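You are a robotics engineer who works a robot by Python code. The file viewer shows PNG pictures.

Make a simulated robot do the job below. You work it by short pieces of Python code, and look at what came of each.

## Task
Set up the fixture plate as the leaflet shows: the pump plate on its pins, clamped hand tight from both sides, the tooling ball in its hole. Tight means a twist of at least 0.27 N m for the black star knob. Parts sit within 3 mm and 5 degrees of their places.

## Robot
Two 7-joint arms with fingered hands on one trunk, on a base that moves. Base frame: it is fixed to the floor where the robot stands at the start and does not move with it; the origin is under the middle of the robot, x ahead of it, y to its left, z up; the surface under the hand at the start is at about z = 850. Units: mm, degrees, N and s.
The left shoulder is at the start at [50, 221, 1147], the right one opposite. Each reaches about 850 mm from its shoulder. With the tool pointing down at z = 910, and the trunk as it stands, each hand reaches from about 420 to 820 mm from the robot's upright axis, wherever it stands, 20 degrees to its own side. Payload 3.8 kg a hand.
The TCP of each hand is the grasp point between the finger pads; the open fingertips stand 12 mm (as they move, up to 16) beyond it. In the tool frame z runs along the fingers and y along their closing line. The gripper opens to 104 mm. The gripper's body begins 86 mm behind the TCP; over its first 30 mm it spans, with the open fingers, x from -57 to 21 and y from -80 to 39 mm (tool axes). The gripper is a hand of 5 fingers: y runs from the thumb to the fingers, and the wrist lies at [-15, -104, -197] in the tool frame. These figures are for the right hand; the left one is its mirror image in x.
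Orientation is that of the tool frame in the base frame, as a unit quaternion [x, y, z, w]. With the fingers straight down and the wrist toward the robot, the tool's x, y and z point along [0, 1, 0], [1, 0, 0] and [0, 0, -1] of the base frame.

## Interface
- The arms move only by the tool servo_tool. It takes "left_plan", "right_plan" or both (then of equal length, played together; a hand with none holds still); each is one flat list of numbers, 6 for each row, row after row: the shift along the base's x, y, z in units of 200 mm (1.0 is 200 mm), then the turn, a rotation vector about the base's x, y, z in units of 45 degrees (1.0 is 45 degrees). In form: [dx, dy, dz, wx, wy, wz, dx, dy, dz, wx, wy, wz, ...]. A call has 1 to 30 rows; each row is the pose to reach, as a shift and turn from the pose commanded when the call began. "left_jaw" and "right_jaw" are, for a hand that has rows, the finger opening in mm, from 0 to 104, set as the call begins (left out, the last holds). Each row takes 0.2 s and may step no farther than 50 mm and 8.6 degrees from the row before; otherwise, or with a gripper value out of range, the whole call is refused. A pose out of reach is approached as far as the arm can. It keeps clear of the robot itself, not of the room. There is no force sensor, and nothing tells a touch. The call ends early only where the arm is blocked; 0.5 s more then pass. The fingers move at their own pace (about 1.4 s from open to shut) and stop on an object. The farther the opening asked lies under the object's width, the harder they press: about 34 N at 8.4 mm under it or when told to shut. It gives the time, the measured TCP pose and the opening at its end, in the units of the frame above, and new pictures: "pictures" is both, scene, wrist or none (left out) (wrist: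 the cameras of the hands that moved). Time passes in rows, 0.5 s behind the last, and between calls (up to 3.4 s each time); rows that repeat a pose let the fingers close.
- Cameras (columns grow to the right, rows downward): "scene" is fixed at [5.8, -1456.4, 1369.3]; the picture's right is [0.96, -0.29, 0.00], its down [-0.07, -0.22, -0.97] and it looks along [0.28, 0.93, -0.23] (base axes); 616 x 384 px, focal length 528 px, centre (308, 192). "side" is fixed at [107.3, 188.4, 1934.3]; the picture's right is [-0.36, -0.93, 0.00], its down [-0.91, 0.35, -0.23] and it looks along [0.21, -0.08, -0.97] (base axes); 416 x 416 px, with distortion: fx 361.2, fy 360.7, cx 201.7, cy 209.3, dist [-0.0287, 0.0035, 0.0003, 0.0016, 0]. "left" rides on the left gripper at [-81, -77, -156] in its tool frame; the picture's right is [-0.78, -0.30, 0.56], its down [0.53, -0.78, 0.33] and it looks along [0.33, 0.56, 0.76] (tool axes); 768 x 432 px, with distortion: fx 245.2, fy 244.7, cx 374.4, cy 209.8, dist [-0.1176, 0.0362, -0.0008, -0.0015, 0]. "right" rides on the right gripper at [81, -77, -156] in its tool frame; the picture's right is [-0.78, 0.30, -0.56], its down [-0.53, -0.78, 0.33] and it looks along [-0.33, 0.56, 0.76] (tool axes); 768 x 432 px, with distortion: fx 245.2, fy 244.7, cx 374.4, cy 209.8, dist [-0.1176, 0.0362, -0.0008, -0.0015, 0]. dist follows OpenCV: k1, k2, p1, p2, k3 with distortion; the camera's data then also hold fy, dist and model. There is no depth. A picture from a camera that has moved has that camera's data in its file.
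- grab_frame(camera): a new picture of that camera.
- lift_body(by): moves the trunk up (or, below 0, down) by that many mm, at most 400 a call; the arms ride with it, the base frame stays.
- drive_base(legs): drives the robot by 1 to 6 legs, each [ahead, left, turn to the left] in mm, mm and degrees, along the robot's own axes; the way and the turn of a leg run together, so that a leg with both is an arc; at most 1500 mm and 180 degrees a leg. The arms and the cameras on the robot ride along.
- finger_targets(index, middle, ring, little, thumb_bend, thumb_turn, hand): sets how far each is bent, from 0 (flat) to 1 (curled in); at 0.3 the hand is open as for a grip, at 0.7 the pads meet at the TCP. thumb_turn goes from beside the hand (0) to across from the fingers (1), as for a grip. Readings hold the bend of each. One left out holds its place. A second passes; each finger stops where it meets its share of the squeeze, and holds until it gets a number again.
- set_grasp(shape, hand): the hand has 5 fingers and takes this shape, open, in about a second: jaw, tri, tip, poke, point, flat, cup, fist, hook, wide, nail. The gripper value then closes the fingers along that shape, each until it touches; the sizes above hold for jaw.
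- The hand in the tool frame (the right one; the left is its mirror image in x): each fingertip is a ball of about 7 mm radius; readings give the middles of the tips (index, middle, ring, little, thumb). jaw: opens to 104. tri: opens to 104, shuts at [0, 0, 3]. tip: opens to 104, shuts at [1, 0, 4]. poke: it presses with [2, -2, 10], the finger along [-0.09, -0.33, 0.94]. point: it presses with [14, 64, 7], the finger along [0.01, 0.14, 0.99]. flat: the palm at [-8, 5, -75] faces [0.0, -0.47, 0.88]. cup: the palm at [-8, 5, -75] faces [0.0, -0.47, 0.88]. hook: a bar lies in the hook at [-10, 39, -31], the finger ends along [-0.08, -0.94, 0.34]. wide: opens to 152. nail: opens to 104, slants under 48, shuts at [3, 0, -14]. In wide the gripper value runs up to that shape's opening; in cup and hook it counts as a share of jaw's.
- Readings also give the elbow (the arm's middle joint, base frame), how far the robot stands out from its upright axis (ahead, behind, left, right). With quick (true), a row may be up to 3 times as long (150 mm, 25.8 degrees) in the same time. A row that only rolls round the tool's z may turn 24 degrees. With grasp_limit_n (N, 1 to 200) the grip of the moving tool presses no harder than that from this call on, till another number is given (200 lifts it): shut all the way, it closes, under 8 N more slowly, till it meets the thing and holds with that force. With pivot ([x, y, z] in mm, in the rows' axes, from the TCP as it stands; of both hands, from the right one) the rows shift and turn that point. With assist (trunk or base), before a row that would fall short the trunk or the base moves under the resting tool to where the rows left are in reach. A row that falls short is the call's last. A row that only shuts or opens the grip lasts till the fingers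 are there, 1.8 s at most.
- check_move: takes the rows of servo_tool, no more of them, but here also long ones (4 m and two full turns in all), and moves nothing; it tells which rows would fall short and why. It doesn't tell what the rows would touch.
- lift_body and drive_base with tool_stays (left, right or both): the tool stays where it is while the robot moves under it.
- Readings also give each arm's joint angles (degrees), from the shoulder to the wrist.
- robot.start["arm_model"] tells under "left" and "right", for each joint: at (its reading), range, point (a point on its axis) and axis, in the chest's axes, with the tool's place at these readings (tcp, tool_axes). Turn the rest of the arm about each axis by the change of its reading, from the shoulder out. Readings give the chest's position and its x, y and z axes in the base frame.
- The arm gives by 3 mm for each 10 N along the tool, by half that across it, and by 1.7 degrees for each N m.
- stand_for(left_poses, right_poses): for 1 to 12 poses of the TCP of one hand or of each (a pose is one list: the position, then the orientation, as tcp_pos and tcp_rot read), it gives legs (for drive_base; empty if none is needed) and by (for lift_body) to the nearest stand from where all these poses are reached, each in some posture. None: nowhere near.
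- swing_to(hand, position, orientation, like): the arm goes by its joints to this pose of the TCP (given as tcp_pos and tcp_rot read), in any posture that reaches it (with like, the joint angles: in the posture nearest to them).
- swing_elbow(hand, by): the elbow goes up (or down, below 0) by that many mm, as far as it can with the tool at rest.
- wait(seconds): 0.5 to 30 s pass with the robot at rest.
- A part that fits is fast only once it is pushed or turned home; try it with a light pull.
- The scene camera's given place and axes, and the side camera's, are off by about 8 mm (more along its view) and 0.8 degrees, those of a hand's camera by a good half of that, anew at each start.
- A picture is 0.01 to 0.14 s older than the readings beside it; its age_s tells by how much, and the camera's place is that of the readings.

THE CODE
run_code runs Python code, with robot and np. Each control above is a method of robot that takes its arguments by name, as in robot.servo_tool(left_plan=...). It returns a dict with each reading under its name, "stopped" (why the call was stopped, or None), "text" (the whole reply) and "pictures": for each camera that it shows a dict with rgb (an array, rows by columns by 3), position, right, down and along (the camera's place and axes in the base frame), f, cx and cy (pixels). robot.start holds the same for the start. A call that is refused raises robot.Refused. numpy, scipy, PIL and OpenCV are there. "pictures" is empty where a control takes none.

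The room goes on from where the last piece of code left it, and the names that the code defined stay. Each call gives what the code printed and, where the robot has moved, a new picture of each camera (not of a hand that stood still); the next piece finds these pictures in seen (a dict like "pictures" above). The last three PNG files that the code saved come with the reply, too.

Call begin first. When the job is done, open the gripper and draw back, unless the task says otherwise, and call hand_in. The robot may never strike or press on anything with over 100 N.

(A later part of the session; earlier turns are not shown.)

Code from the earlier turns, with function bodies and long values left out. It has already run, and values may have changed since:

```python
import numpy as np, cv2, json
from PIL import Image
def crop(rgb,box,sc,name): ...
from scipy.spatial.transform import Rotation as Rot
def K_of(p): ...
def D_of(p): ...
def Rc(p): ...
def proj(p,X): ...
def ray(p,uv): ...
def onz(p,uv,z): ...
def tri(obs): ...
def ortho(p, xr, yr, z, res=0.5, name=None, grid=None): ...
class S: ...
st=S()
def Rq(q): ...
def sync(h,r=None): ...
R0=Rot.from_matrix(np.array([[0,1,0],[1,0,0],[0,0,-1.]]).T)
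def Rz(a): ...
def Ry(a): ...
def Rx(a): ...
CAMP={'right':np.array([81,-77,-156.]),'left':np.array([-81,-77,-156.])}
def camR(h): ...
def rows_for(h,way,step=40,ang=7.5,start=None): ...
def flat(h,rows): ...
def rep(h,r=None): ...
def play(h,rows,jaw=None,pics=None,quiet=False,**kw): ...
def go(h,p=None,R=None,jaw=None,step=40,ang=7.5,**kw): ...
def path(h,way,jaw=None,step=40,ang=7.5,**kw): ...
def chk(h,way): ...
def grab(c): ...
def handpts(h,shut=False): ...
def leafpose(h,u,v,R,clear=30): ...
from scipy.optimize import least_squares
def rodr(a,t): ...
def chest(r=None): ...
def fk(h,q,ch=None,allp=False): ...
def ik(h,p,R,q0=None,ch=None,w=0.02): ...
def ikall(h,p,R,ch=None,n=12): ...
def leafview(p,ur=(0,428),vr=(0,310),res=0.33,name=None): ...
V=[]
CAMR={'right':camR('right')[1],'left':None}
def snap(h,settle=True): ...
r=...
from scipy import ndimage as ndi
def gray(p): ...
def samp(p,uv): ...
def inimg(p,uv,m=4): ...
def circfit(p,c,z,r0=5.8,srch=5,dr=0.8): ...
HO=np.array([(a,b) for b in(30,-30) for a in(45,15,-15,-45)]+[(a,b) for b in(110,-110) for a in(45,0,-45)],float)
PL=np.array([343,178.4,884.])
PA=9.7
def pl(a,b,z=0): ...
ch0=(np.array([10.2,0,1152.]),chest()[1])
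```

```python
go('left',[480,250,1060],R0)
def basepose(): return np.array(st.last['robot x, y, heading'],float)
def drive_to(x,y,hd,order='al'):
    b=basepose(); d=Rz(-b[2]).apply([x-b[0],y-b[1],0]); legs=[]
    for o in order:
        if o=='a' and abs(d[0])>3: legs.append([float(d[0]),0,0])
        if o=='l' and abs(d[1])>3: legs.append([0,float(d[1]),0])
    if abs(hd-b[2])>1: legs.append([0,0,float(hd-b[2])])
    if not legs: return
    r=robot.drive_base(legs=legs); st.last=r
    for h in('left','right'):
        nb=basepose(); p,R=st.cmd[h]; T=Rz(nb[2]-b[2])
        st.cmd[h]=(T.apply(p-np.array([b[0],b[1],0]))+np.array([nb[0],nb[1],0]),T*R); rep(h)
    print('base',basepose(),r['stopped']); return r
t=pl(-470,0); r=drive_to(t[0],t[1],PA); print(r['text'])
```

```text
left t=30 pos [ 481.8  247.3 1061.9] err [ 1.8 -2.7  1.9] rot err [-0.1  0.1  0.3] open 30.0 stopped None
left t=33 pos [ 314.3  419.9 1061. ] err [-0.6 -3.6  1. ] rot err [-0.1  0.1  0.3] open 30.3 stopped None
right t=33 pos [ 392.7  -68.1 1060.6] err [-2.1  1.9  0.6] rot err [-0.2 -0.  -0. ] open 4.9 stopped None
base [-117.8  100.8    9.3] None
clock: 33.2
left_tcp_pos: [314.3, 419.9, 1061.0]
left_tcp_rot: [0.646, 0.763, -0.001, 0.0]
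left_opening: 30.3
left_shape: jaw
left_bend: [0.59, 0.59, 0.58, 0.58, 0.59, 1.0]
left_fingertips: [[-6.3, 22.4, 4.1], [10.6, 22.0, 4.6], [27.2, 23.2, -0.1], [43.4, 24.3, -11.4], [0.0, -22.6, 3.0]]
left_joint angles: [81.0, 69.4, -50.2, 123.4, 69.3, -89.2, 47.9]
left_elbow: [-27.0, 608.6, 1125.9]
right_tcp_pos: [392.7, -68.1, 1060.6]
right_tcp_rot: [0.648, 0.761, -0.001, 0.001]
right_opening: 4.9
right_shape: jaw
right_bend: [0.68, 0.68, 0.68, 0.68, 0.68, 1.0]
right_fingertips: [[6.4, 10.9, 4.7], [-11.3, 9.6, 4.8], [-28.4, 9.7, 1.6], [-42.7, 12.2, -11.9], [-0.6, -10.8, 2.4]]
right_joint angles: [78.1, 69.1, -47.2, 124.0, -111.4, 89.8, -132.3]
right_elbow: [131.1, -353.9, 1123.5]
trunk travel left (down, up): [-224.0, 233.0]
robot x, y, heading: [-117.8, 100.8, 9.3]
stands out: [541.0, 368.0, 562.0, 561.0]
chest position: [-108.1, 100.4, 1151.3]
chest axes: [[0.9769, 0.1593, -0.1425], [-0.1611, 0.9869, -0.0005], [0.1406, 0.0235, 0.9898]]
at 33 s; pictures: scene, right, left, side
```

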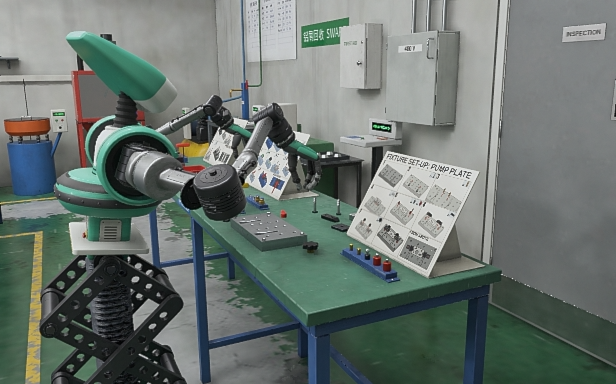

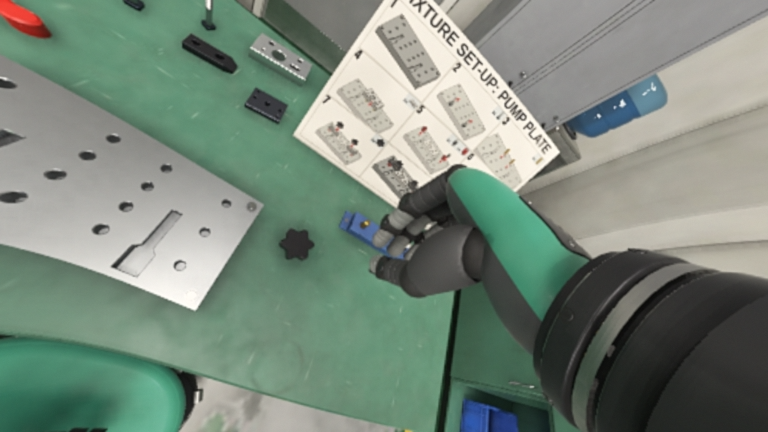

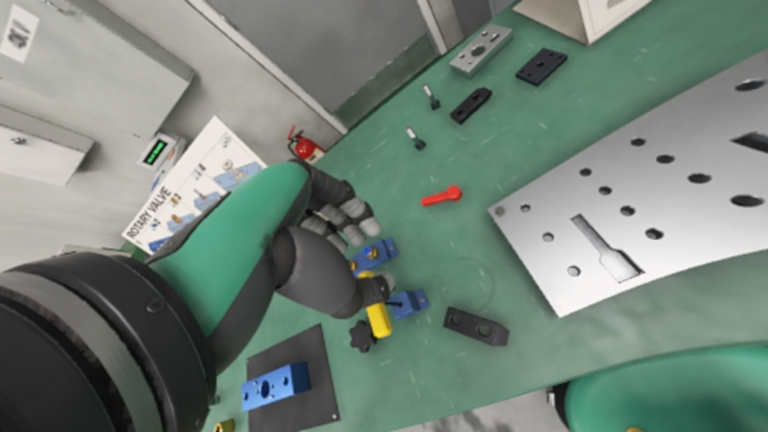

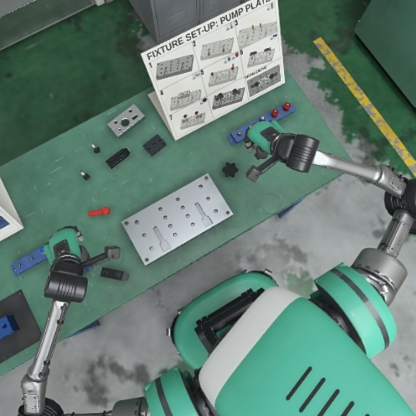

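```python
def Rp(yaw=0,pitch=0,roll=0): return Rz(PA)*Rx(roll)*Ry(pitch)*Rz(yaw)*R0
go('right',pl(0,-380,190),Rp(0),quiet=True)
CL=[]
poses=[((60,130,110),(0,0,0)),((30,90,70),(-25,0,0)),((40,40,120),(-50,0,0)),((10,-20,70),(-75,0,0)),((-20,-40,120),(-100,0,0)),((40,20,80),(-50,-18,0)),((30,40,80),(-50,12,-12)),((30,110,90),(-20,-10,15)),((50,160,80),(20,0,0)),((0,80,50),(0,0,0)),((0,-30,50),(0,0,0))]
for abz,o in poses:
    t=pl(*abz);R=Rp(*o)
    r=robot.check_move(left_plan=flat('left',rows_for('left',[(t,R)],150,25)))
    if 'every row' not in r['text']: print('skip',abz,o,r['text'][:150]); continue
    r=go('left',t,R)
    if r['stopped']: break
    CL.append(snap('left'))
def sheet(ims,n,name,sc=1):
    ims=[cv2.resize(i,None,fx=sc,fy=sc,interpolation=cv2.INTER_AREA if sc<1 else cv2.INTER_CUBIC) for i in ims]
    while len(ims)%n: ims.append(ims[0]*0)
    Image.fromarray(np.vstack([np.hstack(ims[i:i+n]) for i in range(0,len(ims),n)])).save(name)
sheet([p['rgb'] for p in CL],3,'a.png',0.6)
```

```text
left t=36 pos [379.3 312.2 994.7] err [-0.9 -4.5  0.7] rot err [0.1 0.2 0.3] open 30.3 stopped None
left t=38 pos [357.  268.  953.8] err [-0.4 -4.2 -0.2] rot err [-0.   0.3 -0.1] open 30.3 stopped None
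left t=40 pos [ 376.6  219.2 1004.9] err [ 0.9 -5.4  0.9] rot err [0.3 0.2 0.1] open 30.3 stopped None
left t=42 pos [355.1 156.1 951.6] err [-1.1 -4.3 -2.4] rot err [ 0.  -0.1  0.1] open 30.3 stopped None
left t=44 pos [ 329.8  133.  1002.7] err [-0.2 -2.6 -1.3] rot err [ 0.2 -0.2 -0.2] open 30.3 stopped None
left t=46 pos [378.6 202.2 966.1] err [-0.5 -2.7  2.1] rot err [-0.4 -0.3  0.3] open 30.3 stopped None
left t=48 pos [364.1 218.8 965.1] err [-1.7 -4.1  1.1] rot err [0.1 0.1 0. ] open 30.3 stopped None
left t=50 pos [352.6 289.9 974.8] err [-1.4 -2.   0.8] rot err [-0.3 -0.5  0.5] open 30.3 stopped None
left t=52 pos [366.5 340.6 964. ] err [ 1.2 -3.9  0. ] rot err [ 0.  -0.   0.3] open 30.3 stopped None
left t=54 pos [329.2 252.4 933.6] err [-0.3 -4.9 -0.4] rot err [0.2 0.  0.1] open 30.3 stopped None
left t=56 pos [347.9 144.6 933.2] err [-0.2 -4.2 -0.8] rot err [0.2 0.  0.3] open 30.3 stopped None
at 56 s; pictures: scene, right, left, side, a.png
```

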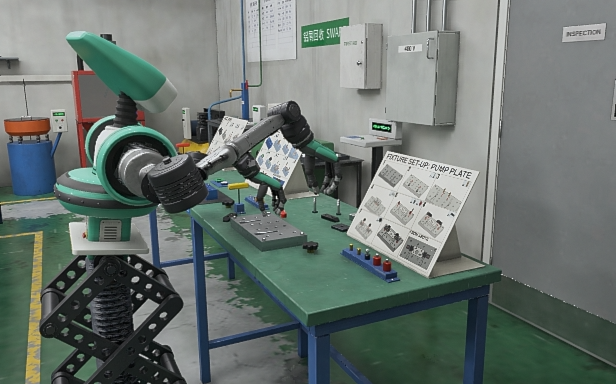

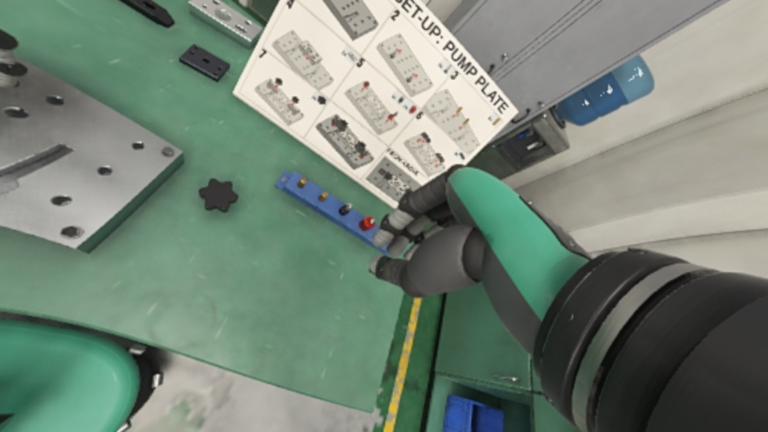

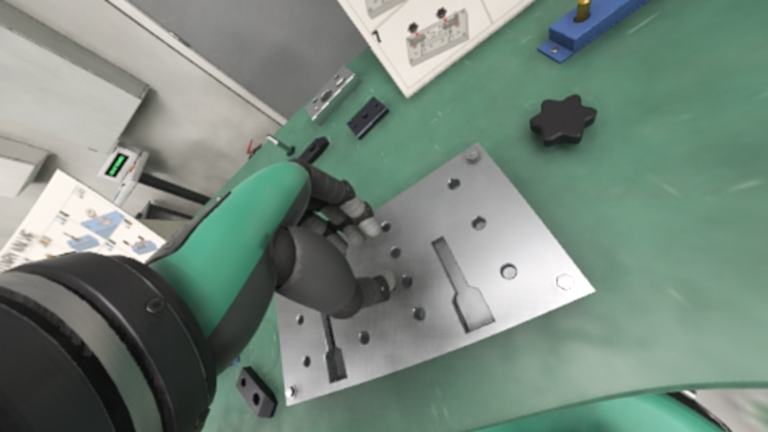

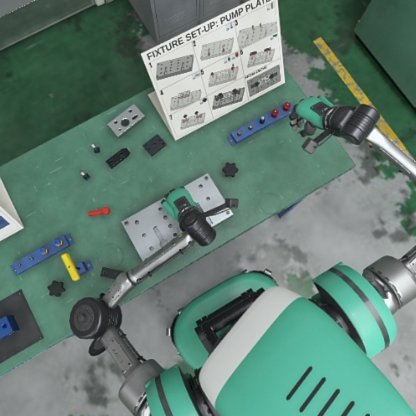

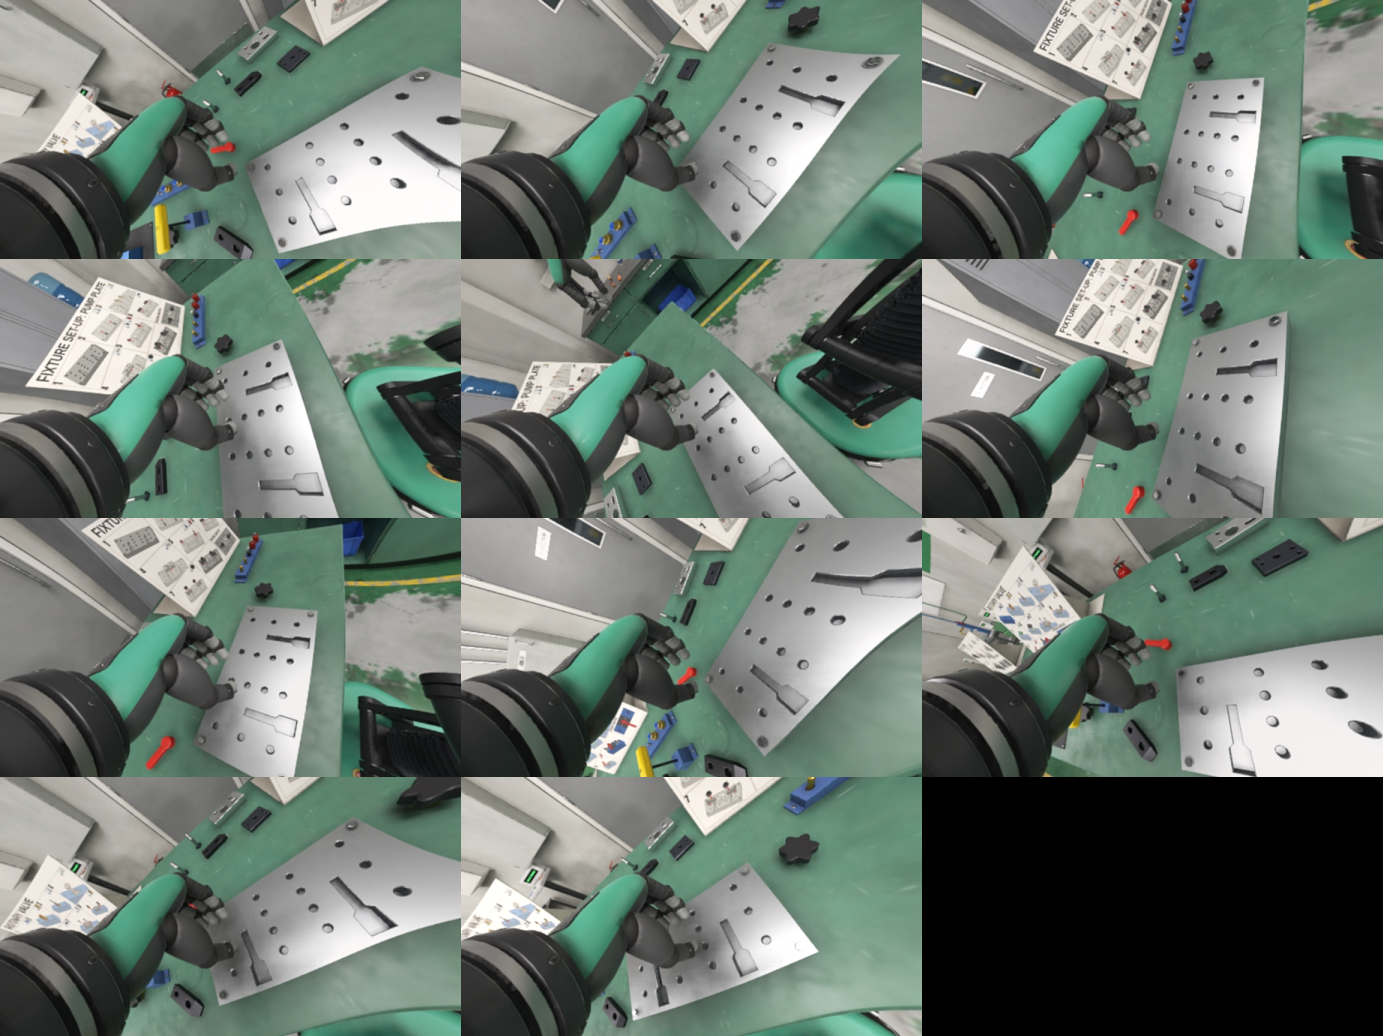

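```python
def withpose(p,pos,Rm):
    gray(p); q=dict(p); q['position']=np.array(pos,float); q['right'],q['down'],q['along']=Rm[0],Rm[1],Rm[2]; return q
def toplate(p):
    T=Rz(PA).as_matrix(); return withpose(p,T.T@(np.array(p['position'])-PL),Rc(p)@T)
def circ(c,r,n=24):
    th=np.linspace(0,2*np.pi,n,endpoint=False); U=np.stack([np.cos(th),np.sin(th),0*th],1)
    return np.array(c,float)+U*r, np.stack([-U[:,1],U[:,0],0*th],1)
def seg(a,b,d=4):
    a=np.array(a,float);b=np.array(b,float);L=np.linalg.norm(b-a);n=max(1,int(L/d)); t=(np.arange(n)+.5)/n
    return a+t[:,None]*(b-a),np.tile((b-a)/L,(n,1))
def cat(l): return np.vstack([x[0] for x in l]),np.vstack([x[1] for x in l])
PM=dict(r=5.7,A=75,B=150)
def plate_model(holes=None,slots=True):
    l=[circ([a,b,0],PM['r'],20) for k,(a,b) in enumerate(HO) if holes is None or k in holes]
    A,B=PM['A'],PM['B']
    l+=[seg([A,-B+3,0],[A,B-3,0]),seg([-A,-B+3,0],[-A,B-3,0]),seg([-A+3,B,0],[A-3,B,0]),seg([-A+3,-B,0],[A-3,-B,0])]
    if slots and 'sb' in PM:
        for sg in(1,-1):
            b=sg*PM['sb']; w=PM['sw'];W=PM['pw']
            l+=[seg([-38,b+k*w,0],[PM['se']-2,b+k*w,0],3) for k in(1,-1)]+[seg([PM['pe']+2,b+k*W,0],[-49,b+k*W,0],3) for k in(1,-1)]+[seg([PM['pe'],b-W+2,0],[PM['pe'],b+W-2,0],3),seg([PM['se'],b-w+2,0],[PM['se'],b+w-2,0],3)]
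    return cat(l)
HM={'left':np.array([(0,255),(100,245),(150,255),(240,175),(295,152),(355,178),(390,225),(385,260),(402,275),(398,300),(345,325),(280,303),(225,385),(205,432),(0,432)],np.int32)}
HM['right']=np.array([(768,270),(640,240),(590,250),(500,172),(460,160),(405,185),(368,235),(362,275),(410,302),(485,290),(530,365),(560,432),(768,432)],np.int32)
def handmask(p):
    m=np.zeros(p['rgb'].shape[:2],np.uint8)
    if p.get('h') in HM: cv2.fillPoly(m,[HM[p['h']]],1)
    return m
def edges(q,X,T,rng,mask=None,sig=None,thr=3,pol=None):
    uv=proj(q,X); t=proj(q,X+T*0.3)-uv; t/=np.linalg.norm(t,axis=1)[:,None]+1e-9; n=np.stack([t[:,1],-t[:,0]],1)
    ok=inimg(q,uv,rng+2)
    if mask is not None:
        ii=np.clip(np.round(uv).astype(int),0,[mask.shape[1]-1,mask.shape[0]-1]); ok&=mask[ii[:,1],ii[:,0]]==0
    ds=np.arange(-rng-.75,rng+.76,0.25)
    pr=sum(samp(q,uv[:,None]+n[:,None]*ds[None,:,None]+t[:,None]*k) for k in(-.6,0,.6))/3
    g=pr[:,4:]-pr[:,:-4]; dd=ds[2:-2]
    g=np.abs(g) if pol is None else np.maximum(g*pol,0)
    pk=np.zeros_like(g,bool); pk[:,1:-1]=(g[:,1:-1]>=g[:,:-2])&(g[:,1:-1]>g[:,2:])
    sc=np.sqrt(g)*np.exp(-dd**2/(2*(sig or rng*0.7)**2))*pk
    i=np.clip(sc.argmax(1),1,len(dd)-2); a=np.arange(len(X)); y0,y1,y2=g[a,i-1],g[a,i],g[a,i+1]
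    d=dd[i]+0.25*np.clip(0.5*(y0-y2)/(y0-2*y1+y2-1e-9),-1,1)
    ok&=(sc.max(1)>0)&(y1>thr)
    return uv+n*d[:,None],n,np.minimum(y1/15,1)*ok
def perturb(q,x):
    # rotate about a point 190 mm ahead of the camera
    dR=cv2.Rodrigues(np.radians(x[3:6]))[0]; c=q['position']+190*np.array(q['along'])
    return withpose(q,c+dR@(q['position']-c)+x[:3],Rc(q)@dR.T)
def fitplate(p,q=None,model=None,rngs=(5,4,3,2,2,1.5),mask=None,coarse=True,verbose=False):
    q=q or toplate(p); X,T=model or plate_model(); mask=handmask(p) if mask is None else mask
    if coarse:
        uv=proj(q,X); ii=np.clip(np.round(uv).astype(int),0,[mask.shape[1]-1,mask.shape[0]-1]); ok=inimg(q,uv,10)&(mask[ii[:,1],ii[:,0]]==0)
        N=np.cross(T,[0,0,1])[ok];Xo=X[ok]; best=(-1,)
        for dx in range(-7,8):
            for dy in range(-7,8):
                Y=Xo+[dx,dy,0]; v=np.sqrt(np.abs(samp(q,proj(q,Y+N*.8))-samp(q,proj(q,Y-N*.8)))).mean()
                if v>best[0]: best=(v,dx,dy)
        q=perturb(q,np.array([-best[1],-best[2],0,0,0,0.]))
    for rg in rngs:
        m,n,w=edges(q,X,T,rg,mask); k=w>0
        f=lambda x:np.r_[((proj(perturb(q,x),X[k])-m[k])*n[k]).sum(1)*np.sqrt(w[k]),x*0.05]
        r=least_squares(f,np.zeros(6),loss='soft_l1' if rg>2 else 'cauchy',f_scale=0.4); q=perturb(q,r.x)
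    q['res']=np.median(np.abs(r.fun[:-6])); q['n']=int(k.sum()); return q
for p in CL:
    p['q']=fitplate(p); q0=toplate(p); print(p['id'],p['q']['n'],round(p['q']['res'],2),p['q']['position']-q0['position'],np.degrees(cv2.Rodrigues(Rc(p['q']).T@Rc(q0))[0].ravel()))
def oview(q,ar,br,z,res=0.25,name=None,grid=10,model=None):
    im=ortho(q,ar,br,z,res,None,None).copy()
    if grid:
        for x in np.arange(np.ceil(ar[0]/grid)*grid,ar[1],grid):
            r=int(round((ar[1]-x)/res)); cv2.line(im,(0,r),(8,r),(255,255,0),1); cv2.putText(im,str(int(x)),(10,r+4),0,0.35,(255,255,0),1)
            for y in np.arange(np.ceil(br[0]/grid)*grid,br[1],grid):
                c=int(round((br[1]-y)/res)); cv2.circle(im,(c,r),1,(255,200,0),-1)
        for y in np.arange(np.ceil(br[0]/grid)*grid,br[1],grid):
            c=int(round((br[1]-y)/res)); cv2.line(im,(c,0),(c,8),(255,255,0),1); cv2.putText(im,str(int(y)),(c-10,20),0,0.35,(255,255,0),1)
    if model is not None:
        for X in model:
            cv2.circle(im,(int(round((br[1]-X[1])/res)),int(round((ar[1]-X[0])/res))),1,(255,0,0),-1)
    if name: Image.fromarray(im).save(name)
    return im
ims=[oview(p['q'],(-85,85),(-160,160),0,0.25,grid=None).astype(float) for p in CL]
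oview(CL[1]['q'],(-85,85),(-160,160),0,0.25,'a.png',model=plate_model()[0])
oview(CL[5]['q'],(-85,85),(-160,160),0,0.25,'b.png',model=plate_model()[0])
```

```text
4 314 0.46 [-31.76  -1.29  -1.87] [ 0.04 -7.09  0.45]
5 335 0.28 [ 1.49  1.68 -1.16] [-0.47  0.2   0.1 ]
6 380 0.35 [-17.25   1.19  -4.98] [-0.41 -3.61  0.07]
7 249 0.22 [ 4.45 -1.52  0.5 ] [0.38 1.1  0.05]
8 271 0.34 [-16.34  -2.97  -5.09] [ 0.45 -3.38  0.36]
9 337 0.43 [-3.47  0.55 -3.93] [-0.24 -1.3   0.05]
10 329 0.28 [ 4.2  -0.29 -1.15] [-0.2   0.69 -0.01]
11 318 0.42 [ 0.94  3.14 -0.23] [-0.74 -0.19 -0.07]
12 242 0.29 [-1.01  6.41 -0.14] [-1.55 -0.43  0.16]
13 287 0.35 [-1.05  0.95 -1.44] [-0.45 -0.31  0.31]
14 255 0.26 [ 2.66  3.05 -1.2 ] [-0.9   0.16  0.21]
at 56 s; pictures: a.png, b.png
```

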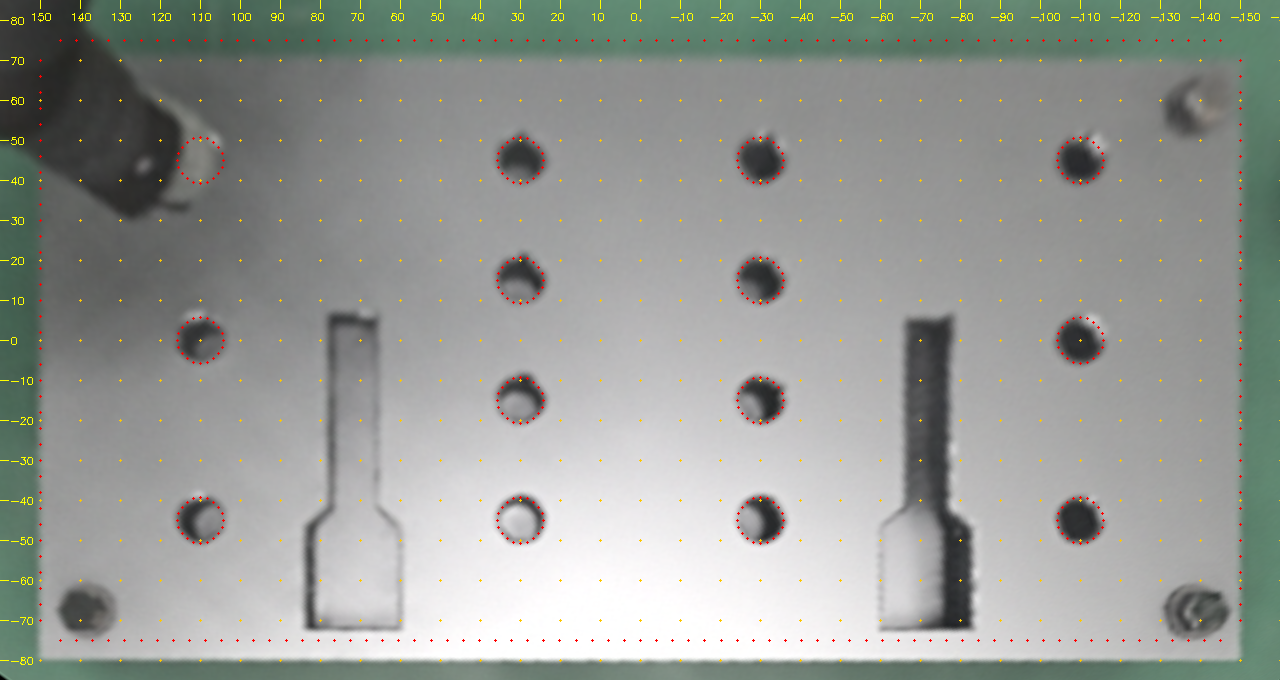

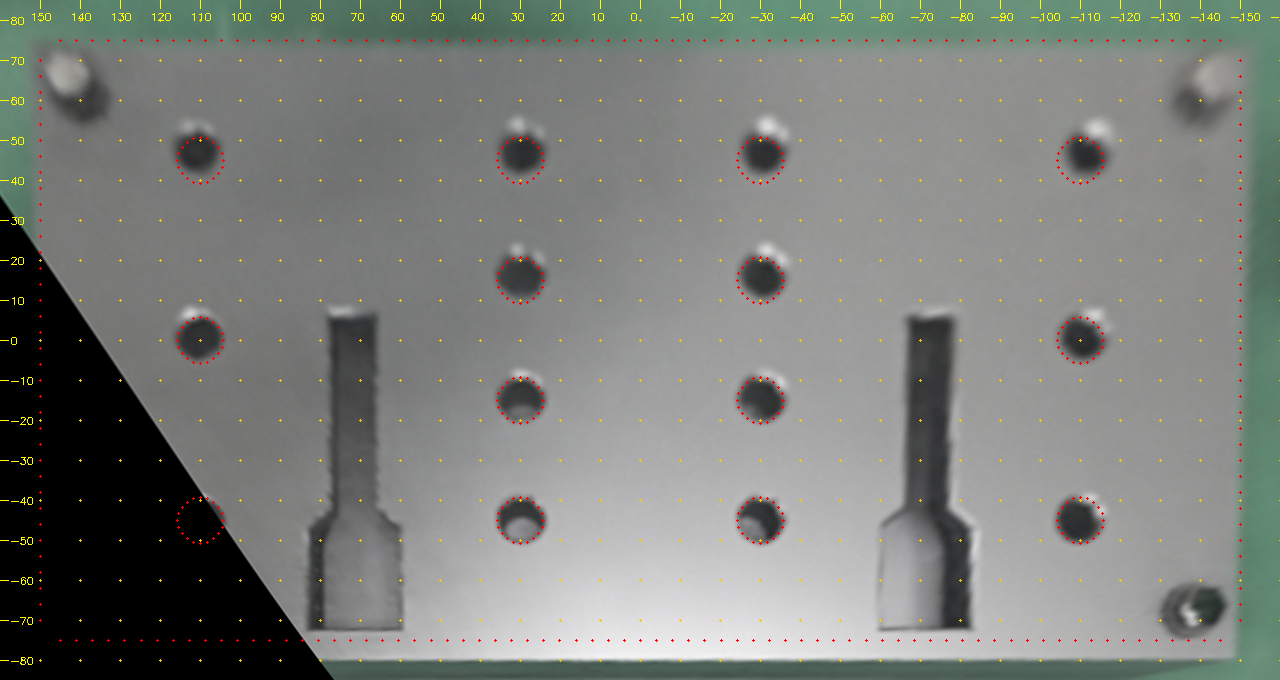

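```python
PM=dict(r=5.7,A0=-80,A1=70,B=150,sb=71.7,sw=5.8,pw=11.8,se=6,pe=-72)
def plate_model(holes=None,slots=True,PM_=None):
    P=PM_ or PM
    l=[circ([a,b,0],P['r'],20) for k,(a,b) in enumerate(HO) if holes is None or k in holes]
    A0,A1,B=P['A0'],P['A1'],P['B']
    l+=[seg([A1,-147,0],[A1,147,0]),seg([A0,-147,0],[A0,147,0]),seg([-77,B,0],[67,B,0]),seg([-77,-B,0],[67,-B,0])]
    if slots:
        for sg in(1,-1):
            b=sg*P['sb']; w=P['sw'];W=P['pw']
            l+=[seg([-38,b+k*w,0],[3,b+k*w,0],3) for k in(1,-1)]+[seg([-70,b+k*W,0],[-49,b+k*W,0],3) for k in(1,-1)]+[seg([P['pe'],b-10,0],[P['pe'],b+10,0],3),seg([P['se'],b-4,0],[P['se'],b+4,0],3)]
    return cat(l)
for p in CL:
    p['q']=fitplate(p); q0=toplate(p); print(p['id'],p['q']['n'],round(p['q']['res'],2),p['q']['position']-q0['position'],np.degrees(cv2.Rodrigues(Rc(p['q']).T@Rc(q0))[0].ravel()))
def refine_model(L):
    keys=list(PM); X,T=plate_model(); D=[edges(p['q'],X,T,1.5,handmask(p)) for p in L]
    def f(x):
        Y=plate_model(PM_=dict(zip(keys,x)))[0]
        return np.concatenate([((proj(p['q'],Y)-m)*n).sum(1)*np.sqrt(w) for p,(m,n,w) in zip(L,D)])
    r=least_squares(f,[PM[k] for k in keys],loss='cauchy',f_scale=0.4); return dict(zip(keys,np.round(r.x,2)))
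print(refine_model(CL))
def handeye(L,h,usecmd=True,fixscale=False):
    def f(x,show=False):
        out=[]
        for p in L:
            tp,tR=(p['cmd'] if usecmd else (p['tp'],p['tR'])); tR=tR.as_matrix()
            Rm=cv2.Rodrigues(np.radians(x[3:6]))[0]@CAMR[h]
            cw=tp+tR@(CAMP[h]+x[:3]); Rw=tR@Rm
            Tp=cv2.Rodrigues(np.radians(x[9:12]))[0]@Rz(PA).as_matrix(); sc=1+(0 if fixscale else x[12]/100)
            q=p['q']; cq=PL+x[6:9]+Tp@q['position']*sc; Rq_=Tp@Rc(q).T
            e=np.degrees(cv2.Rodrigues(Rq_@Rw.T)[0].ravel())
            d=(cq+Rq_[:,2]*200)-(cw+Rw[:,2]*200)
            out.append(np.r_[d,e*3])
        if show: print(np.array(out))
        return np.r_[np.ravel(out),x[:3]*0.1,x[12]*0.01]
    r=least_squares(f,np.zeros(13)); f(r.x,True); cov=np.linalg.inv(r.jac.T@r.jac)*np.mean(r.fun**2)
    print('x',r.x,'\nsd',np.sqrt(np.diag(cov))); return r.x
xl=handeye(CL,'left'); xl2=handeye(CL,'left',False)
```

```text
4 490 0.32 [ 3.    1.94 -1.09] [-0.72  0.3   0.12]
5 547 0.26 [ 3.51  1.68 -0.87] [-0.5   0.71  0.14]
6 586 0.25 [ 6.68  0.36 -0.68] [-0.27  1.33  0.09]
7 430 0.24 [ 6.77 -1.19  1.28] [0.28 1.72 0.14]
8 439 0.25 [ 8.34 -3.61  1.82] [0.69 1.75 0.2 ]
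9 517 0.26 [ 4.2   0.72 -0.21] [-0.23  1.07  0.01]
10 523 0.3 [ 6.35  1.1  -1.46] [-0.47  1.13  0.  ]
11 506 0.23 [5.39 3.44 1.67] [-0.83  1.12  0.03]
12 342 0.36 [ 0.7   8.26 -0.53] [-1.95  0.01  0.14]
13 492 0.23 [ 2.17  1.18 -0.17] [-0.49  0.6   0.24]
14 423 0.22 [ 3.83  3.16 -0.84] [-0.92  0.5   0.21]
{'r': np.float64(5.66), 'A0': np.float64(-79.99), 'A1': np.float64(70.24), 'B': np.float64(150.08), 'sb': np.float64(71.61), 'sw': np.float64(5.8), 'pw': np.float64(11.9), 'se': np.float64(5.24), 'pe': np.float64(-72.48)}
[[-0.17 -1.63 -0.59  1.07 -0.27 -0.12]
 [ 0.45 -0.84 -0.78  0.79  0.2  -0.46]
 [ 1.35 -0.88 -0.33  0.76  0.42  0.13]
 [-0.38 -0.99 -1.02  0.17  0.73 -0.37]
 [ 1.3   0.73  0.21  0.3   1.1  -0.32]
 [-1.41  0.66  2.28 -0.18 -0.94  0.4 ]
 [-1.12  0.79  1.   -0.3  -0.48 -0.26]
 [-0.33  1.06  0.41 -0.51 -0.11  0.44]
 [ 0.15  1.78 -1.49 -2.14 -1.24  0.21]
 [ 0.27 -0.8   0.    1.52  0.34  0.13]
 [-0.11  0.13  0.3   0.42 -0.26  0.19]]
x [ 3.9   0.76  3.93  0.41 -1.26 -0.2  -1.03  3.63 -2.97 -0.2  -0.23 -0.11 -0.33] 
sd [0.59 0.6  1.64 0.14 0.12 0.25 0.55 0.55 1.64 0.11 0.14 0.24 0.44]
[[ 0.56 -1.32 -0.58  0.95 -0.64 -0.32]
 [-0.95 -1.04 -0.04  1.41 -0.81  0.1 ]
 [-0.07  0.73 -0.82 -0.02 -0.1   0.17]
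 [-0.14 -0.07  0.69  0.84  0.75 -0.09]
 [ 0.74 -0.28  1.3   0.79  1.34  0.11]
 [-0.3  -0.27 -0.22  0.48 -0.32  0.  ]
 [-0.25  0.52  0.01 -0.18 -0.53  0.22]
 [ 1.21  0.16 -0.38 -0.12 -0.13 -0.16]
 [-0.29  1.7  -1.49 -2.55 -0.83  0.23]
 [ 0.08 -0.22  0.84  1.14  0.19 -0.06]
 [-0.58  0.09  0.68  0.04 -0.41 -0.  ]]
x [ 4.54  0.26  0.24  0.3  -1.16  0.31 -0.72  0.01  0.05 -0.05 -0.36 -0.41 -0.05] 
sd [0.52 0.52 1.43 0.12 0.11 0.22 0.48 0.48 1.43 0.1  0.12 0.21 0.38]
at 56 s; pictures: none, as the robot has not moved
```

```python
def shiftcmd(h,d): st.cmd[h]=(st.cmd[h][0]+np.array(d),st.cmd[h][1])
shiftcmd('left',[-0.3,-3.8,0.1])
path('left',[(pl(0,0,150),Rp(0)),(pl(40,330,200),Rp(0))])
go('right',pl(0,-400,260),Rp(20))
print(st.last['right_joint angles'])
t=pl(0,-400,260);R=Rp(20)
q,e,mg=ik('right',t,R,[75,70,-60,115,75,-75,30]); print(q,e,mg)
try:
    r=robot.swing_to(hand='right',position=[float(x) for x in t],orientation=[float(x) for x in R.as_quat()],like=[float(x) for x in q]); st.last=r; st.cmd['right']=(t,R); rep('right'); print(r['right_joint angles'])
except robot.Refused as ex: print(ex)
```

```text
left t=59 pos [ 326.8  510.7 1086. ] err [-0.   0.3  2. ] rot err [ 0.1 -0.1  0.1] open 30.3 stopped None
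right t=61 pos [ 407.9 -206.9 1123.3] err [ -2.5   9.  -20.7] rot err [-0.2 -0.  -6. ] open 4.9 stopped None
[68.1, 82.2, -27.2, 106.0, -89.7, 86.0, -172.5]
[ 90.68  82.27 -48.46 100.08  96.38 -86.69  -1.13] 0.0032412689411906712 28.30547650648198
right t=66 pos [ 410.2 -215.6 1142.7] err [-0.2  0.3 -1.3] rot err [-0.1  0.2 -0.1] open 4.9 stopped None
[86.7, 81.4, -44.1, 100.0, 95.4, -87.6, -0.9]
at 67 s; pictures: scene, right, left, side
```

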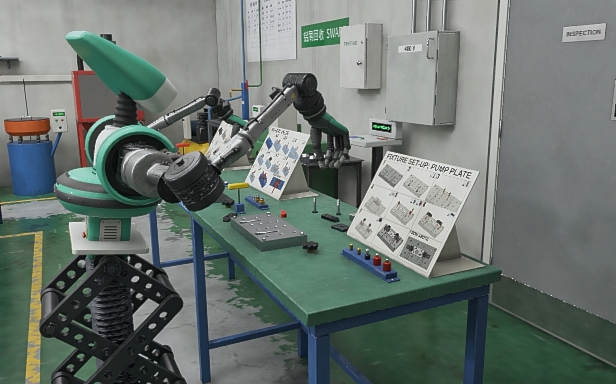

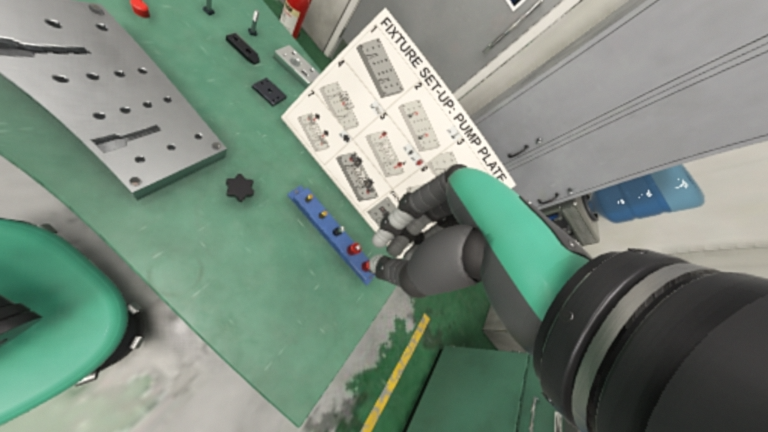

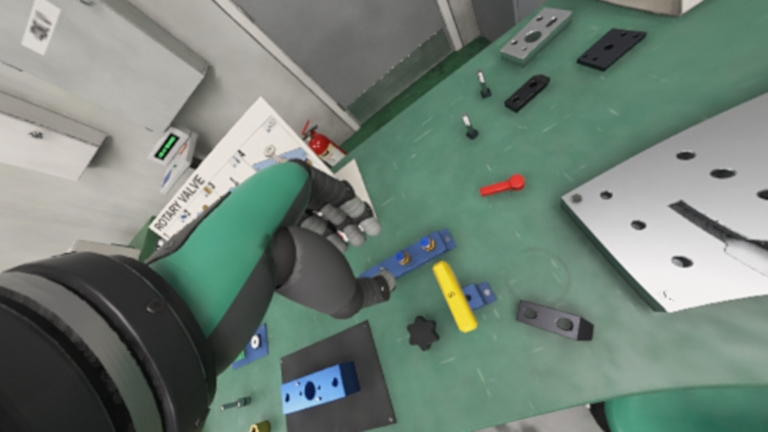

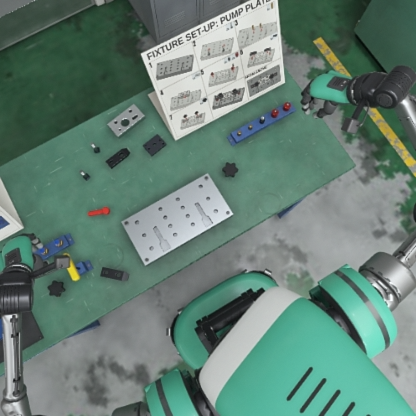

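```python
def play(h,rows,jaw=None,pics=None,quiet=False,**kw):
    for i in range(0,len(rows),30):
        ch=rows[i:i+30]; a={h+'_plan':flat(h,ch)}
        if jaw is not None and i==0: a[h+'_jaw']=float(jaw)
        if pics and i+30>=len(rows): a['pictures']=pics
        r=robot.servo_tool(**a,**kw); st.last=r; st.cmd[h]=ch[-1]
        head=r['text'].split('clock:')[0].strip()
        if head: print('TEXT:',head)
        e=np.linalg.norm(np.array(r[h+'_tcp_pos'])-ch[-1][0])
        if r['stopped'] or e>9:
            rep(h); print(r['text'][:300]); raise RuntimeError('stopped or short')
    if not quiet: rep(h)
    return r
def ok(h,way):
    r=robot.check_move(**{h+'_plan':flat(h,rows_for(h,way,150,25)[:30])})
    if 'every row' not in r['text']: print(r['text'][:400]); return False
    return True
CR=[]
go('right',None,None,jaw=30,quiet=True)
for abz,o in poses:
    t=pl(abz[0],-abz[1],abz[2]);R=Rp(-o[0],o[1],-o[2])
    if not ok('right',[(t,R)]): continue
    r=go('right',t,R)
    CR.append(snap('right'))
PM.update(r=5.66,A1=70.1,sb=71.6,pw=11.9,se=5.3,pe=-72.4)
for p in CR:
    p['q']=fitplate(p); q0=toplate(p); print(p['id'],p['q']['n'],round(p['q']['res'],2),p['q']['position']-q0['position'],np.degrees(cv2.Rodrigues(Rc(p['q']).T@Rc(q0))[0].ravel()))
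print(refine_model(CR))
xr=handeye(CR,'right'); xr2=handeye(CR,'right',False)
```

```text
right t=70 pos [426.4  58.7 993.2] err [ 2.4 -1.7 -0.8] rot err [ 0.  -0.2  0. ] open 29.3 stopped None
right t=71 pos [388.   94.  953.9] err [ 0.3 -0.7 -0.1] rot err [ 0.1 -0.1 -0.1] open 29.3 stopped None
right t=73 pos [ 390.2  144.2 1003.1] err [ 1.  -1.5 -0.9] rot err [-0.1  0.1  0.3] open 29.3 stopped None
right t=75 pos [350.5 199.4 953.6] err [ 1.  -0.4 -0.4] rot err [ 0.   0.1 -0.2] open 29.3 stopped None
right t=77 pos [ 318.4  213.9 1005.8] err [ 1.9 -0.6  1.8] rot err [ 0.  -0.2  0.3] open 29.3 stopped None
right t=79 pos [386.  166.2 965.1] err [0.2 0.8 1.1] rot err [ 0.2  0.1 -0.2] open 29.3 stopped None
right t=81 pos [379.6 145.5 963.8] err [ 0.3  1.5 -0.2] rot err [0.2 0.2 0.1] open 29.3 stopped None
right t=84 pos [392.3  76.7 974.6] err [1.2 1.7 0.6] rot err [ 0.4 -0.1  0.1] open 29.3 stopped None
right t=86 pos [419.1  30.1 965.1] err [-0.1  1.   1.1] rot err [-0.2  0.  -0.1] open 29.3 stopped None
right t=87 pos [356.5 100.7 933.9] err [ 0.   1.2 -0.1] rot err [0.1 0.1 0.1] open 29.3 stopped None
right t=89 pos [339.5 206.5 934.7] err [ 1.6 -1.5  0.7] rot err [-0.1  0.1 -0. ] open 29.3 stopped None
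15 495 0.34 [-5.12  9.    3.31] [ 0.4   0.26 -0.17]
16 557 0.26 [-8.94  6.78  3.53] [-0.1   0.21 -0.21]
17 589 0.25 [-12.64  -0.93   2.24] [ 0.09  0.11 -0.23]
18 486 0.24 [-9.45 -4.92  4.21] [-0.22  0.52 -0.3 ]
19 469 0.21 [-2.89 -8.14  4.77] [-0.47  0.87 -0.36]
20 314 0.3 [5.81 0.18 5.12] [ 0.19  3.49 -0.23]
21 536 0.26 [-9.36  0.24  6.52] [-0.09  0.53 -0.19]
22 530 0.25 [-8.81  4.72  0.51] [ 0.5   0.33 -0.14]
23 362 0.3 [-4.12  9.78  2.88] [ 0.35 -0.06 -0.25]
24 501 0.25 [-5.89  8.55  4.52] [ 0.19  0.31 -0.21]
25 473 0.29 [-6.55  7.76  5.07] [ 0.3   0.57 -0.23]
{'r': np.float64(5.63), 'A0': np.float64(-79.96), 'A1': np.float64(70.26), 'B': np.float64(150.14), 'sb': np.float64(71.56), 'sw': np.float64(5.93), 'pw': np.float64(12.03), 'se': np.float64(5.16), 'pe': np.float64(-72.52)}
[[ 2.21 -0.72 -1.98 -0.13 -0.91  0.62]
 [-1.44 -0.6   0.89 -0.04 -1.52 -0.04]
 [-1.31 -1.56 -0.09  0.35 -2.44  0.43]
 [-0.98  0.32  0.83 -0.34 -1.73 -0.73]
 [ 0.11 -0.56  1.9   0.02 -1.14  0.23]
 [ 4.66  2.67 -3.87 -1.33  7.78 -0.57]
 [ 0.27 -0.38 -0.18 -0.1  -0.56  0.23]
 [-2.44  3.07  0.69  1.15 -1.33  0.8 ]
 [-0.18 -0.15  0.74 -0.39 -0.76 -0.56]
 [-0.81 -0.28  0.41 -0.01 -0.11  0.11]
 [-0.08 -1.81  0.66  0.25  0.74 -0.03]]
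x [  7.36  -9.61   6.38   0.02   0.68  -0.02  -2.96  -1.34 -11.03   0.31  -0.41   0.3    0.24] 
sd [1.2  1.21 3.17 0.27 0.24 0.5  1.06 1.11 3.24 0.24 0.25 0.48 0.87]
[[ 0.55  0.84 -1.22  0.44 -0.27  0.16]
 [-1.06  0.15  0.97 -0.58 -1.36  0.1 ]
 [-1.58 -0.09  0.76  0.57 -2.54  0.23]
 [-1.12  0.49  1.8  -0.01 -1.74 -0.23]
 [-0.72  0.22  0.64  0.3  -0.36 -0.2 ]
 [ 5.58  1.58 -4.48 -1.    7.62 -0.3 ]
 [ 0.93 -2.   -0.14  0.04 -1.04  0.41]
 [-2.69  1.54  0.16  0.49 -0.98  0.07]
 [ 0.52 -0.05 -0.2   0.39 -0.47 -0.17]
 [ 0.01 -1.25  0.91 -0.59 -0.3   0.14]
 [-0.41 -1.45  0.81 -0.07  0.33  0.  ]]
x [  7.11  -9.08   7.32   0.11   0.69   0.09  -2.17  -1.68 -10.28   0.34  -0.29   0.15  -0.37] 
sd [1.17 1.18 3.09 0.26 0.24 0.49 1.03 1.08 3.17 0.23 0.25 0.47 0.84]
at 89 s; pictures: scene, right, side
```

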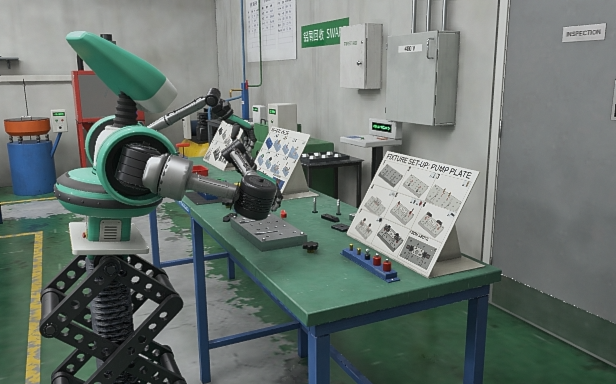

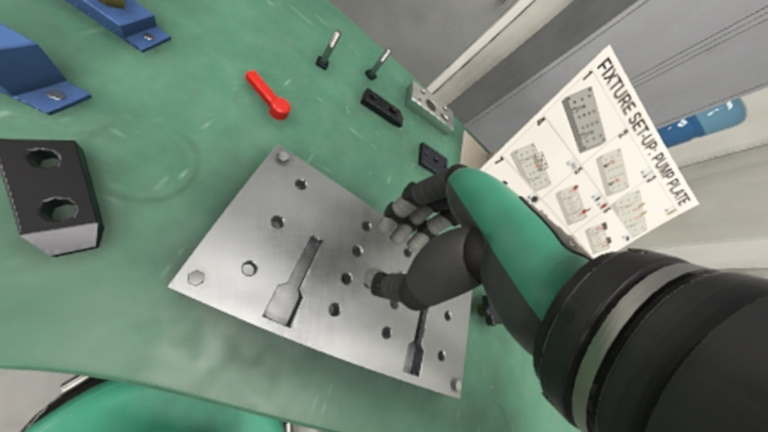

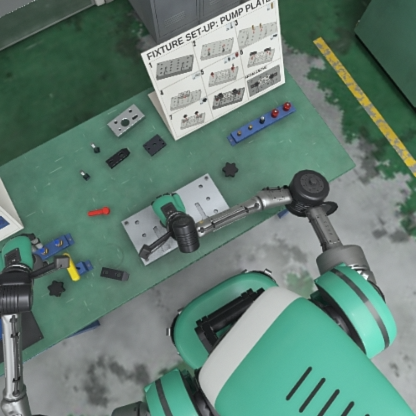

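```python
HE={'left':xl[:6].copy(),'right':np.array([7,-9,0,0.05,0.5,0.])}
def campose(h,tp,tR,x=None):
    x=HE[h] if x is None else x
    Rm=cv2.Rodrigues(np.radians(x[3:6]))[0]@CAMR[h]; T=tR.as_matrix()
    return tp+T@(CAMP[h]+x[:3]),(T@Rm).T
def cal(p,src='cmd'):
    tp,tR=p['cmd'] if src=='cmd' else (p['tp'],p['tR'])
    return withpose(p,*campose(p['h'],tp,tR))
for p in CL: 
    if not p.get('sh'): p['cmd']=(p['cmd'][0]+np.array([-0.3,-3.8,0.1]),p['cmd'][1]); p['sh']=1
for p in CR+CL:
    p['q']=fitplate(p,toplate(cal(p))); q0=toplate(cal(p)); print(p['id'],p['q']['n'],round(p['q']['res'],2),p['q']['position']-q0['position'],np.degrees(cv2.Rodrigues(Rc(p['q']).T@Rc(q0))[0].ravel()))
def joint(show=True):
    def f(x,show=False):
        out=[];ex=[]
        for p in CL+CR:
            h=p['h']; o=0 if h=='left' else 12
            tp=p['cmd'][0]+x[o+6:o+9]; tR=Rot.from_rotvec(np.radians(x[o+9:o+12]))*p['cmd'][1]
            cw,Rw=campose(h,tp,tR,x[o:o+6]); Rw=Rw.T
            Tp=Rz(PA+x[27]).as_matrix(); q=p['q']; cq=PL+x[24:27]+Tp@q['position']; Rq_=Tp@Rc(q).T
            e=np.degrees(cv2.Rodrigues(Rq_@Rw.T)[0].ravel()); d=(cq+Rq_[:,2]*200)-(cw+Rw[:,2]*200)
            out.append(np.r_[d,e*3]); ex.append(np.r_[(p['tp']-tp)*.6,np.degrees((p['tR']*tR.inv()).as_rotvec())*3])
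        if show: print(np.array(out))
        return np.r_[np.ravel(out),np.ravel(ex),x[:3]*.15,x[12:15]*.15]
    r=least_squares(f,np.zeros(28),loss='soft_l1'); f(r.x,show); cov=np.linalg.inv(r.jac.T@r.jac)*np.mean(r.fun**2)
    x=r.x;sd=np.sqrt(np.diag(cov)); print('L',x[:12],sd[:6],'\nR',x[12:24],sd[12:18],'\nplate',x[24:],sd[24:]); return x
xj=joint(); HE={'left':xj[:6],'right':xj[12:18]}
def zoom(p,c,w=60,sc=8,pts=None,circs=None,name=None,hgt=None):
    hgt=hgt or w
    x0,y0=int(c[0]-w),int(c[1]-hgt)
    Mx=np.array([[sc,0,-x0*sc],[0,sc,-y0*sc]],float)
    im=cv2.warpAffine(p['rgb'],Mx,(2*w*sc,2*hgt*sc),flags=cv2.INTER_CUBIC)
    for x in range((x0//10+1)*10,x0+2*w,10): cv2.line(im,((x-x0)*sc,0),((x-x0)*sc,8),(255,255,0),1); cv2.putText(im,str(x),((x-x0)*sc-12,20),0,0.35,(255,255,0),1)
    for y in range((y0//10+1)*10,y0+2*hgt,10): cv2.line(im,(0,(y-y0)*sc),(8,(y-y0)*sc),(255,255,0),1); cv2.putText(im,str(y),(10,(y-y0)*sc+4),0,0.35,(255,255,0),1)
    for j,pp in enumerate(pts or []):
        for u in np.reshape(pp,(-1,2)): cv2.circle(im,(int(round((u[0]-x0)*sc)),int(round((u[1]-y0)*sc))),1,[(255,0,0),(0,255,255),(255,255,0),(255,0,255)][j%4],-1)
    if name: Image.fromarray(im).save(name)
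    return im
def toolcam(p): return withpose(p,*campose(p['h'],np.zeros(3),Rot.identity()))
def sphere_outline(q,c,r,n=32):
    d=np.array(c)-q['position']; d/=np.linalg.norm(d); e1=np.cross(d,[0.1,0.2,1]); e1/=np.linalg.norm(e1); e2=np.cross(d,e1)
    th=np.linspace(0,2*np.pi,n,endpoint=False); return np.array(c)+r*(np.cos(th)[:,None]*e1+np.sin(th)[:,None]*e2)
ims=[]
for L in(CL,CR):
    p=L[0]; q=toolcam(p); tips=np.mean([x['tips'] for x in L],0); print(tips)
    ims.append(zoom(p,(375 if L is CL else 395,250),50,6,[proj(q,sphere_outline(q,t,7)) for t in tips],hgt=60))
sheet(ims,2,'a.png')
```

```text
15 495 0.33 [5.66 1.47 1.72] [-0.18  0.16 -0.07]
16 557 0.26 [1.42 2.34 4.73] [-0.16  0.02 -0.29]
17 589 0.25 [1.04 0.73 3.04] [-0.12 -0.24 -0.13]
18 486 0.24 [1.77 3.31 5.31] [-0.37  0.08 -0.52]
19 469 0.21 [4.24 1.46 6.67] [-0.3   0.27 -0.2 ]
20 524 0.23 [-1.23  4.14  3.8 ] [-0.07 -0.16 -0.38]
21 536 0.26 [2.73 3.06 4.85] [-0.16  0.4  -0.2 ]
22 530 0.25 [2.23 2.87 4.9 ] [0.24 0.01 0.01]
23 362 0.29 [3.84 3.19 4.37] [-0.27  0.13 -0.46]
24 501 0.25 [3.51 2.28 5.12] [-0.06  0.4  -0.24]
25 473 0.29 [5.29 0.13 5.57] [ 0.07  0.66 -0.29]
4 491 0.3 [ 0.78 -3.16  2.73] [ 0.54 -0.04  0.08]
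5 547 0.24 [ 1.82 -2.12  3.19] [ 0.49  0.14 -0.05]
6 586 0.23 [ 2.67 -3.01  4.09] [0.5  0.14 0.14]
7 431 0.24 [ 1.65 -2.13  3.37] [ 0.36  0.32 -0.02]
8 439 0.23 [ 3.89 -1.09  4.89] [0.41 0.41 0.  ]
9 517 0.27 [-0.75 -0.24  5.07] [ 0.11 -0.24  0.23]
10 523 0.28 [-0.08  0.26  4.79] [ 0.16 -0.09  0.03]
11 506 0.25 [ 1.13 -0.02  4.23] [0.09 0.03 0.26]
12 341 0.35 [2.07 2.09 3.29] [-0.36 -0.05  0.15]
13 493 0.19 [ 1.5  -3.23  2.95] [0.72 0.07 0.16]
14 423 0.22 [ 1.67 -1.54  3.44] [0.32 0.08 0.18]
[[-0.31 -1.44 -0.21  1.09 -0.27 -0.08]
 [ 0.39 -0.64 -0.62  0.7   0.33 -0.47]
 [ 1.57 -0.98 -0.15  0.65  0.47  0.1 ]
 [ 0.04 -1.2  -1.26  0.12  1.09 -0.39]
 [ 1.91  0.16  0.15  0.25  1.56 -0.32]
 [-0.8   0.66  2.28 -0.4  -0.86  0.24]
 [-1.19  0.38  1.02 -0.17 -0.29 -0.15]
 [-0.35  1.4   0.89 -0.45 -0.33  0.32]
 [ 0.23  1.51 -0.92 -1.44 -0.77  0.12]
 [-0.11 -0.79  0.01  1.56  0.13  0.16]
 [-0.19 -0.14  0.01  0.38 -0.02  0.21]
 [ 2.52 -0.17 -2.75 -0.35 -0.22  0.57]
 [-0.99 -0.43  0.35 -0.06 -0.47 -0.09]
 [ 0.   -1.4  -0.95  0.25 -0.98  0.39]
 [ 0.65  0.28  0.18 -0.67  0.06 -0.78]
 [ 2.5  -0.09  1.41 -0.67  0.85  0.18]
 [-2.27  1.07 -0.04  0.08 -0.77 -0.24]
 [-0.75  1.11 -0.49  0.01  0.77 -0.  ]
 [-0.11  1.4   0.52  0.9  -0.12  0.93]
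 [-0.31  0.5   0.31 -0.78 -0.43 -0.59]
 [-0.54  0.16  0.06 -0.13  0.54  0.06]
 [ 0.87 -1.52 -0.16  0.13  1.39 -0.08]]
L [ 3.37  0.99  2.21  0.53 -1.2  -0.08  0.14 -0.44 -0.15  0.13  0.02  0.19] [0.57 0.56 1.46 0.1  0.12 0.19] 
R [ 8.37 -7.84 -2.18  0.21  0.43  0.28  0.94  0.23  0.21  0.01  0.05 -0.02] [0.54 0.59 1.48 0.1  0.1  0.19] 
plate [-1.11 -0.89 -2.23 -0.04] [0.47 0.49 1.44 0.17]
[[ -6.3  22.4   4.1]
 [ 10.6  22.    4.6]
 [ 27.2  23.2  -0.1]
 [ 43.4  24.3 -11.4]
 [  0.  -22.6   3. ]]
[[  6.3  21.6   3.7]
 [-10.6  21.8   3.8]
 [-28.2  23.6  -0.2]
 [-43.   23.7 -11.9]
 [ -0.7 -23.2   2.9]]
at 89 s; pictures: a.png
```

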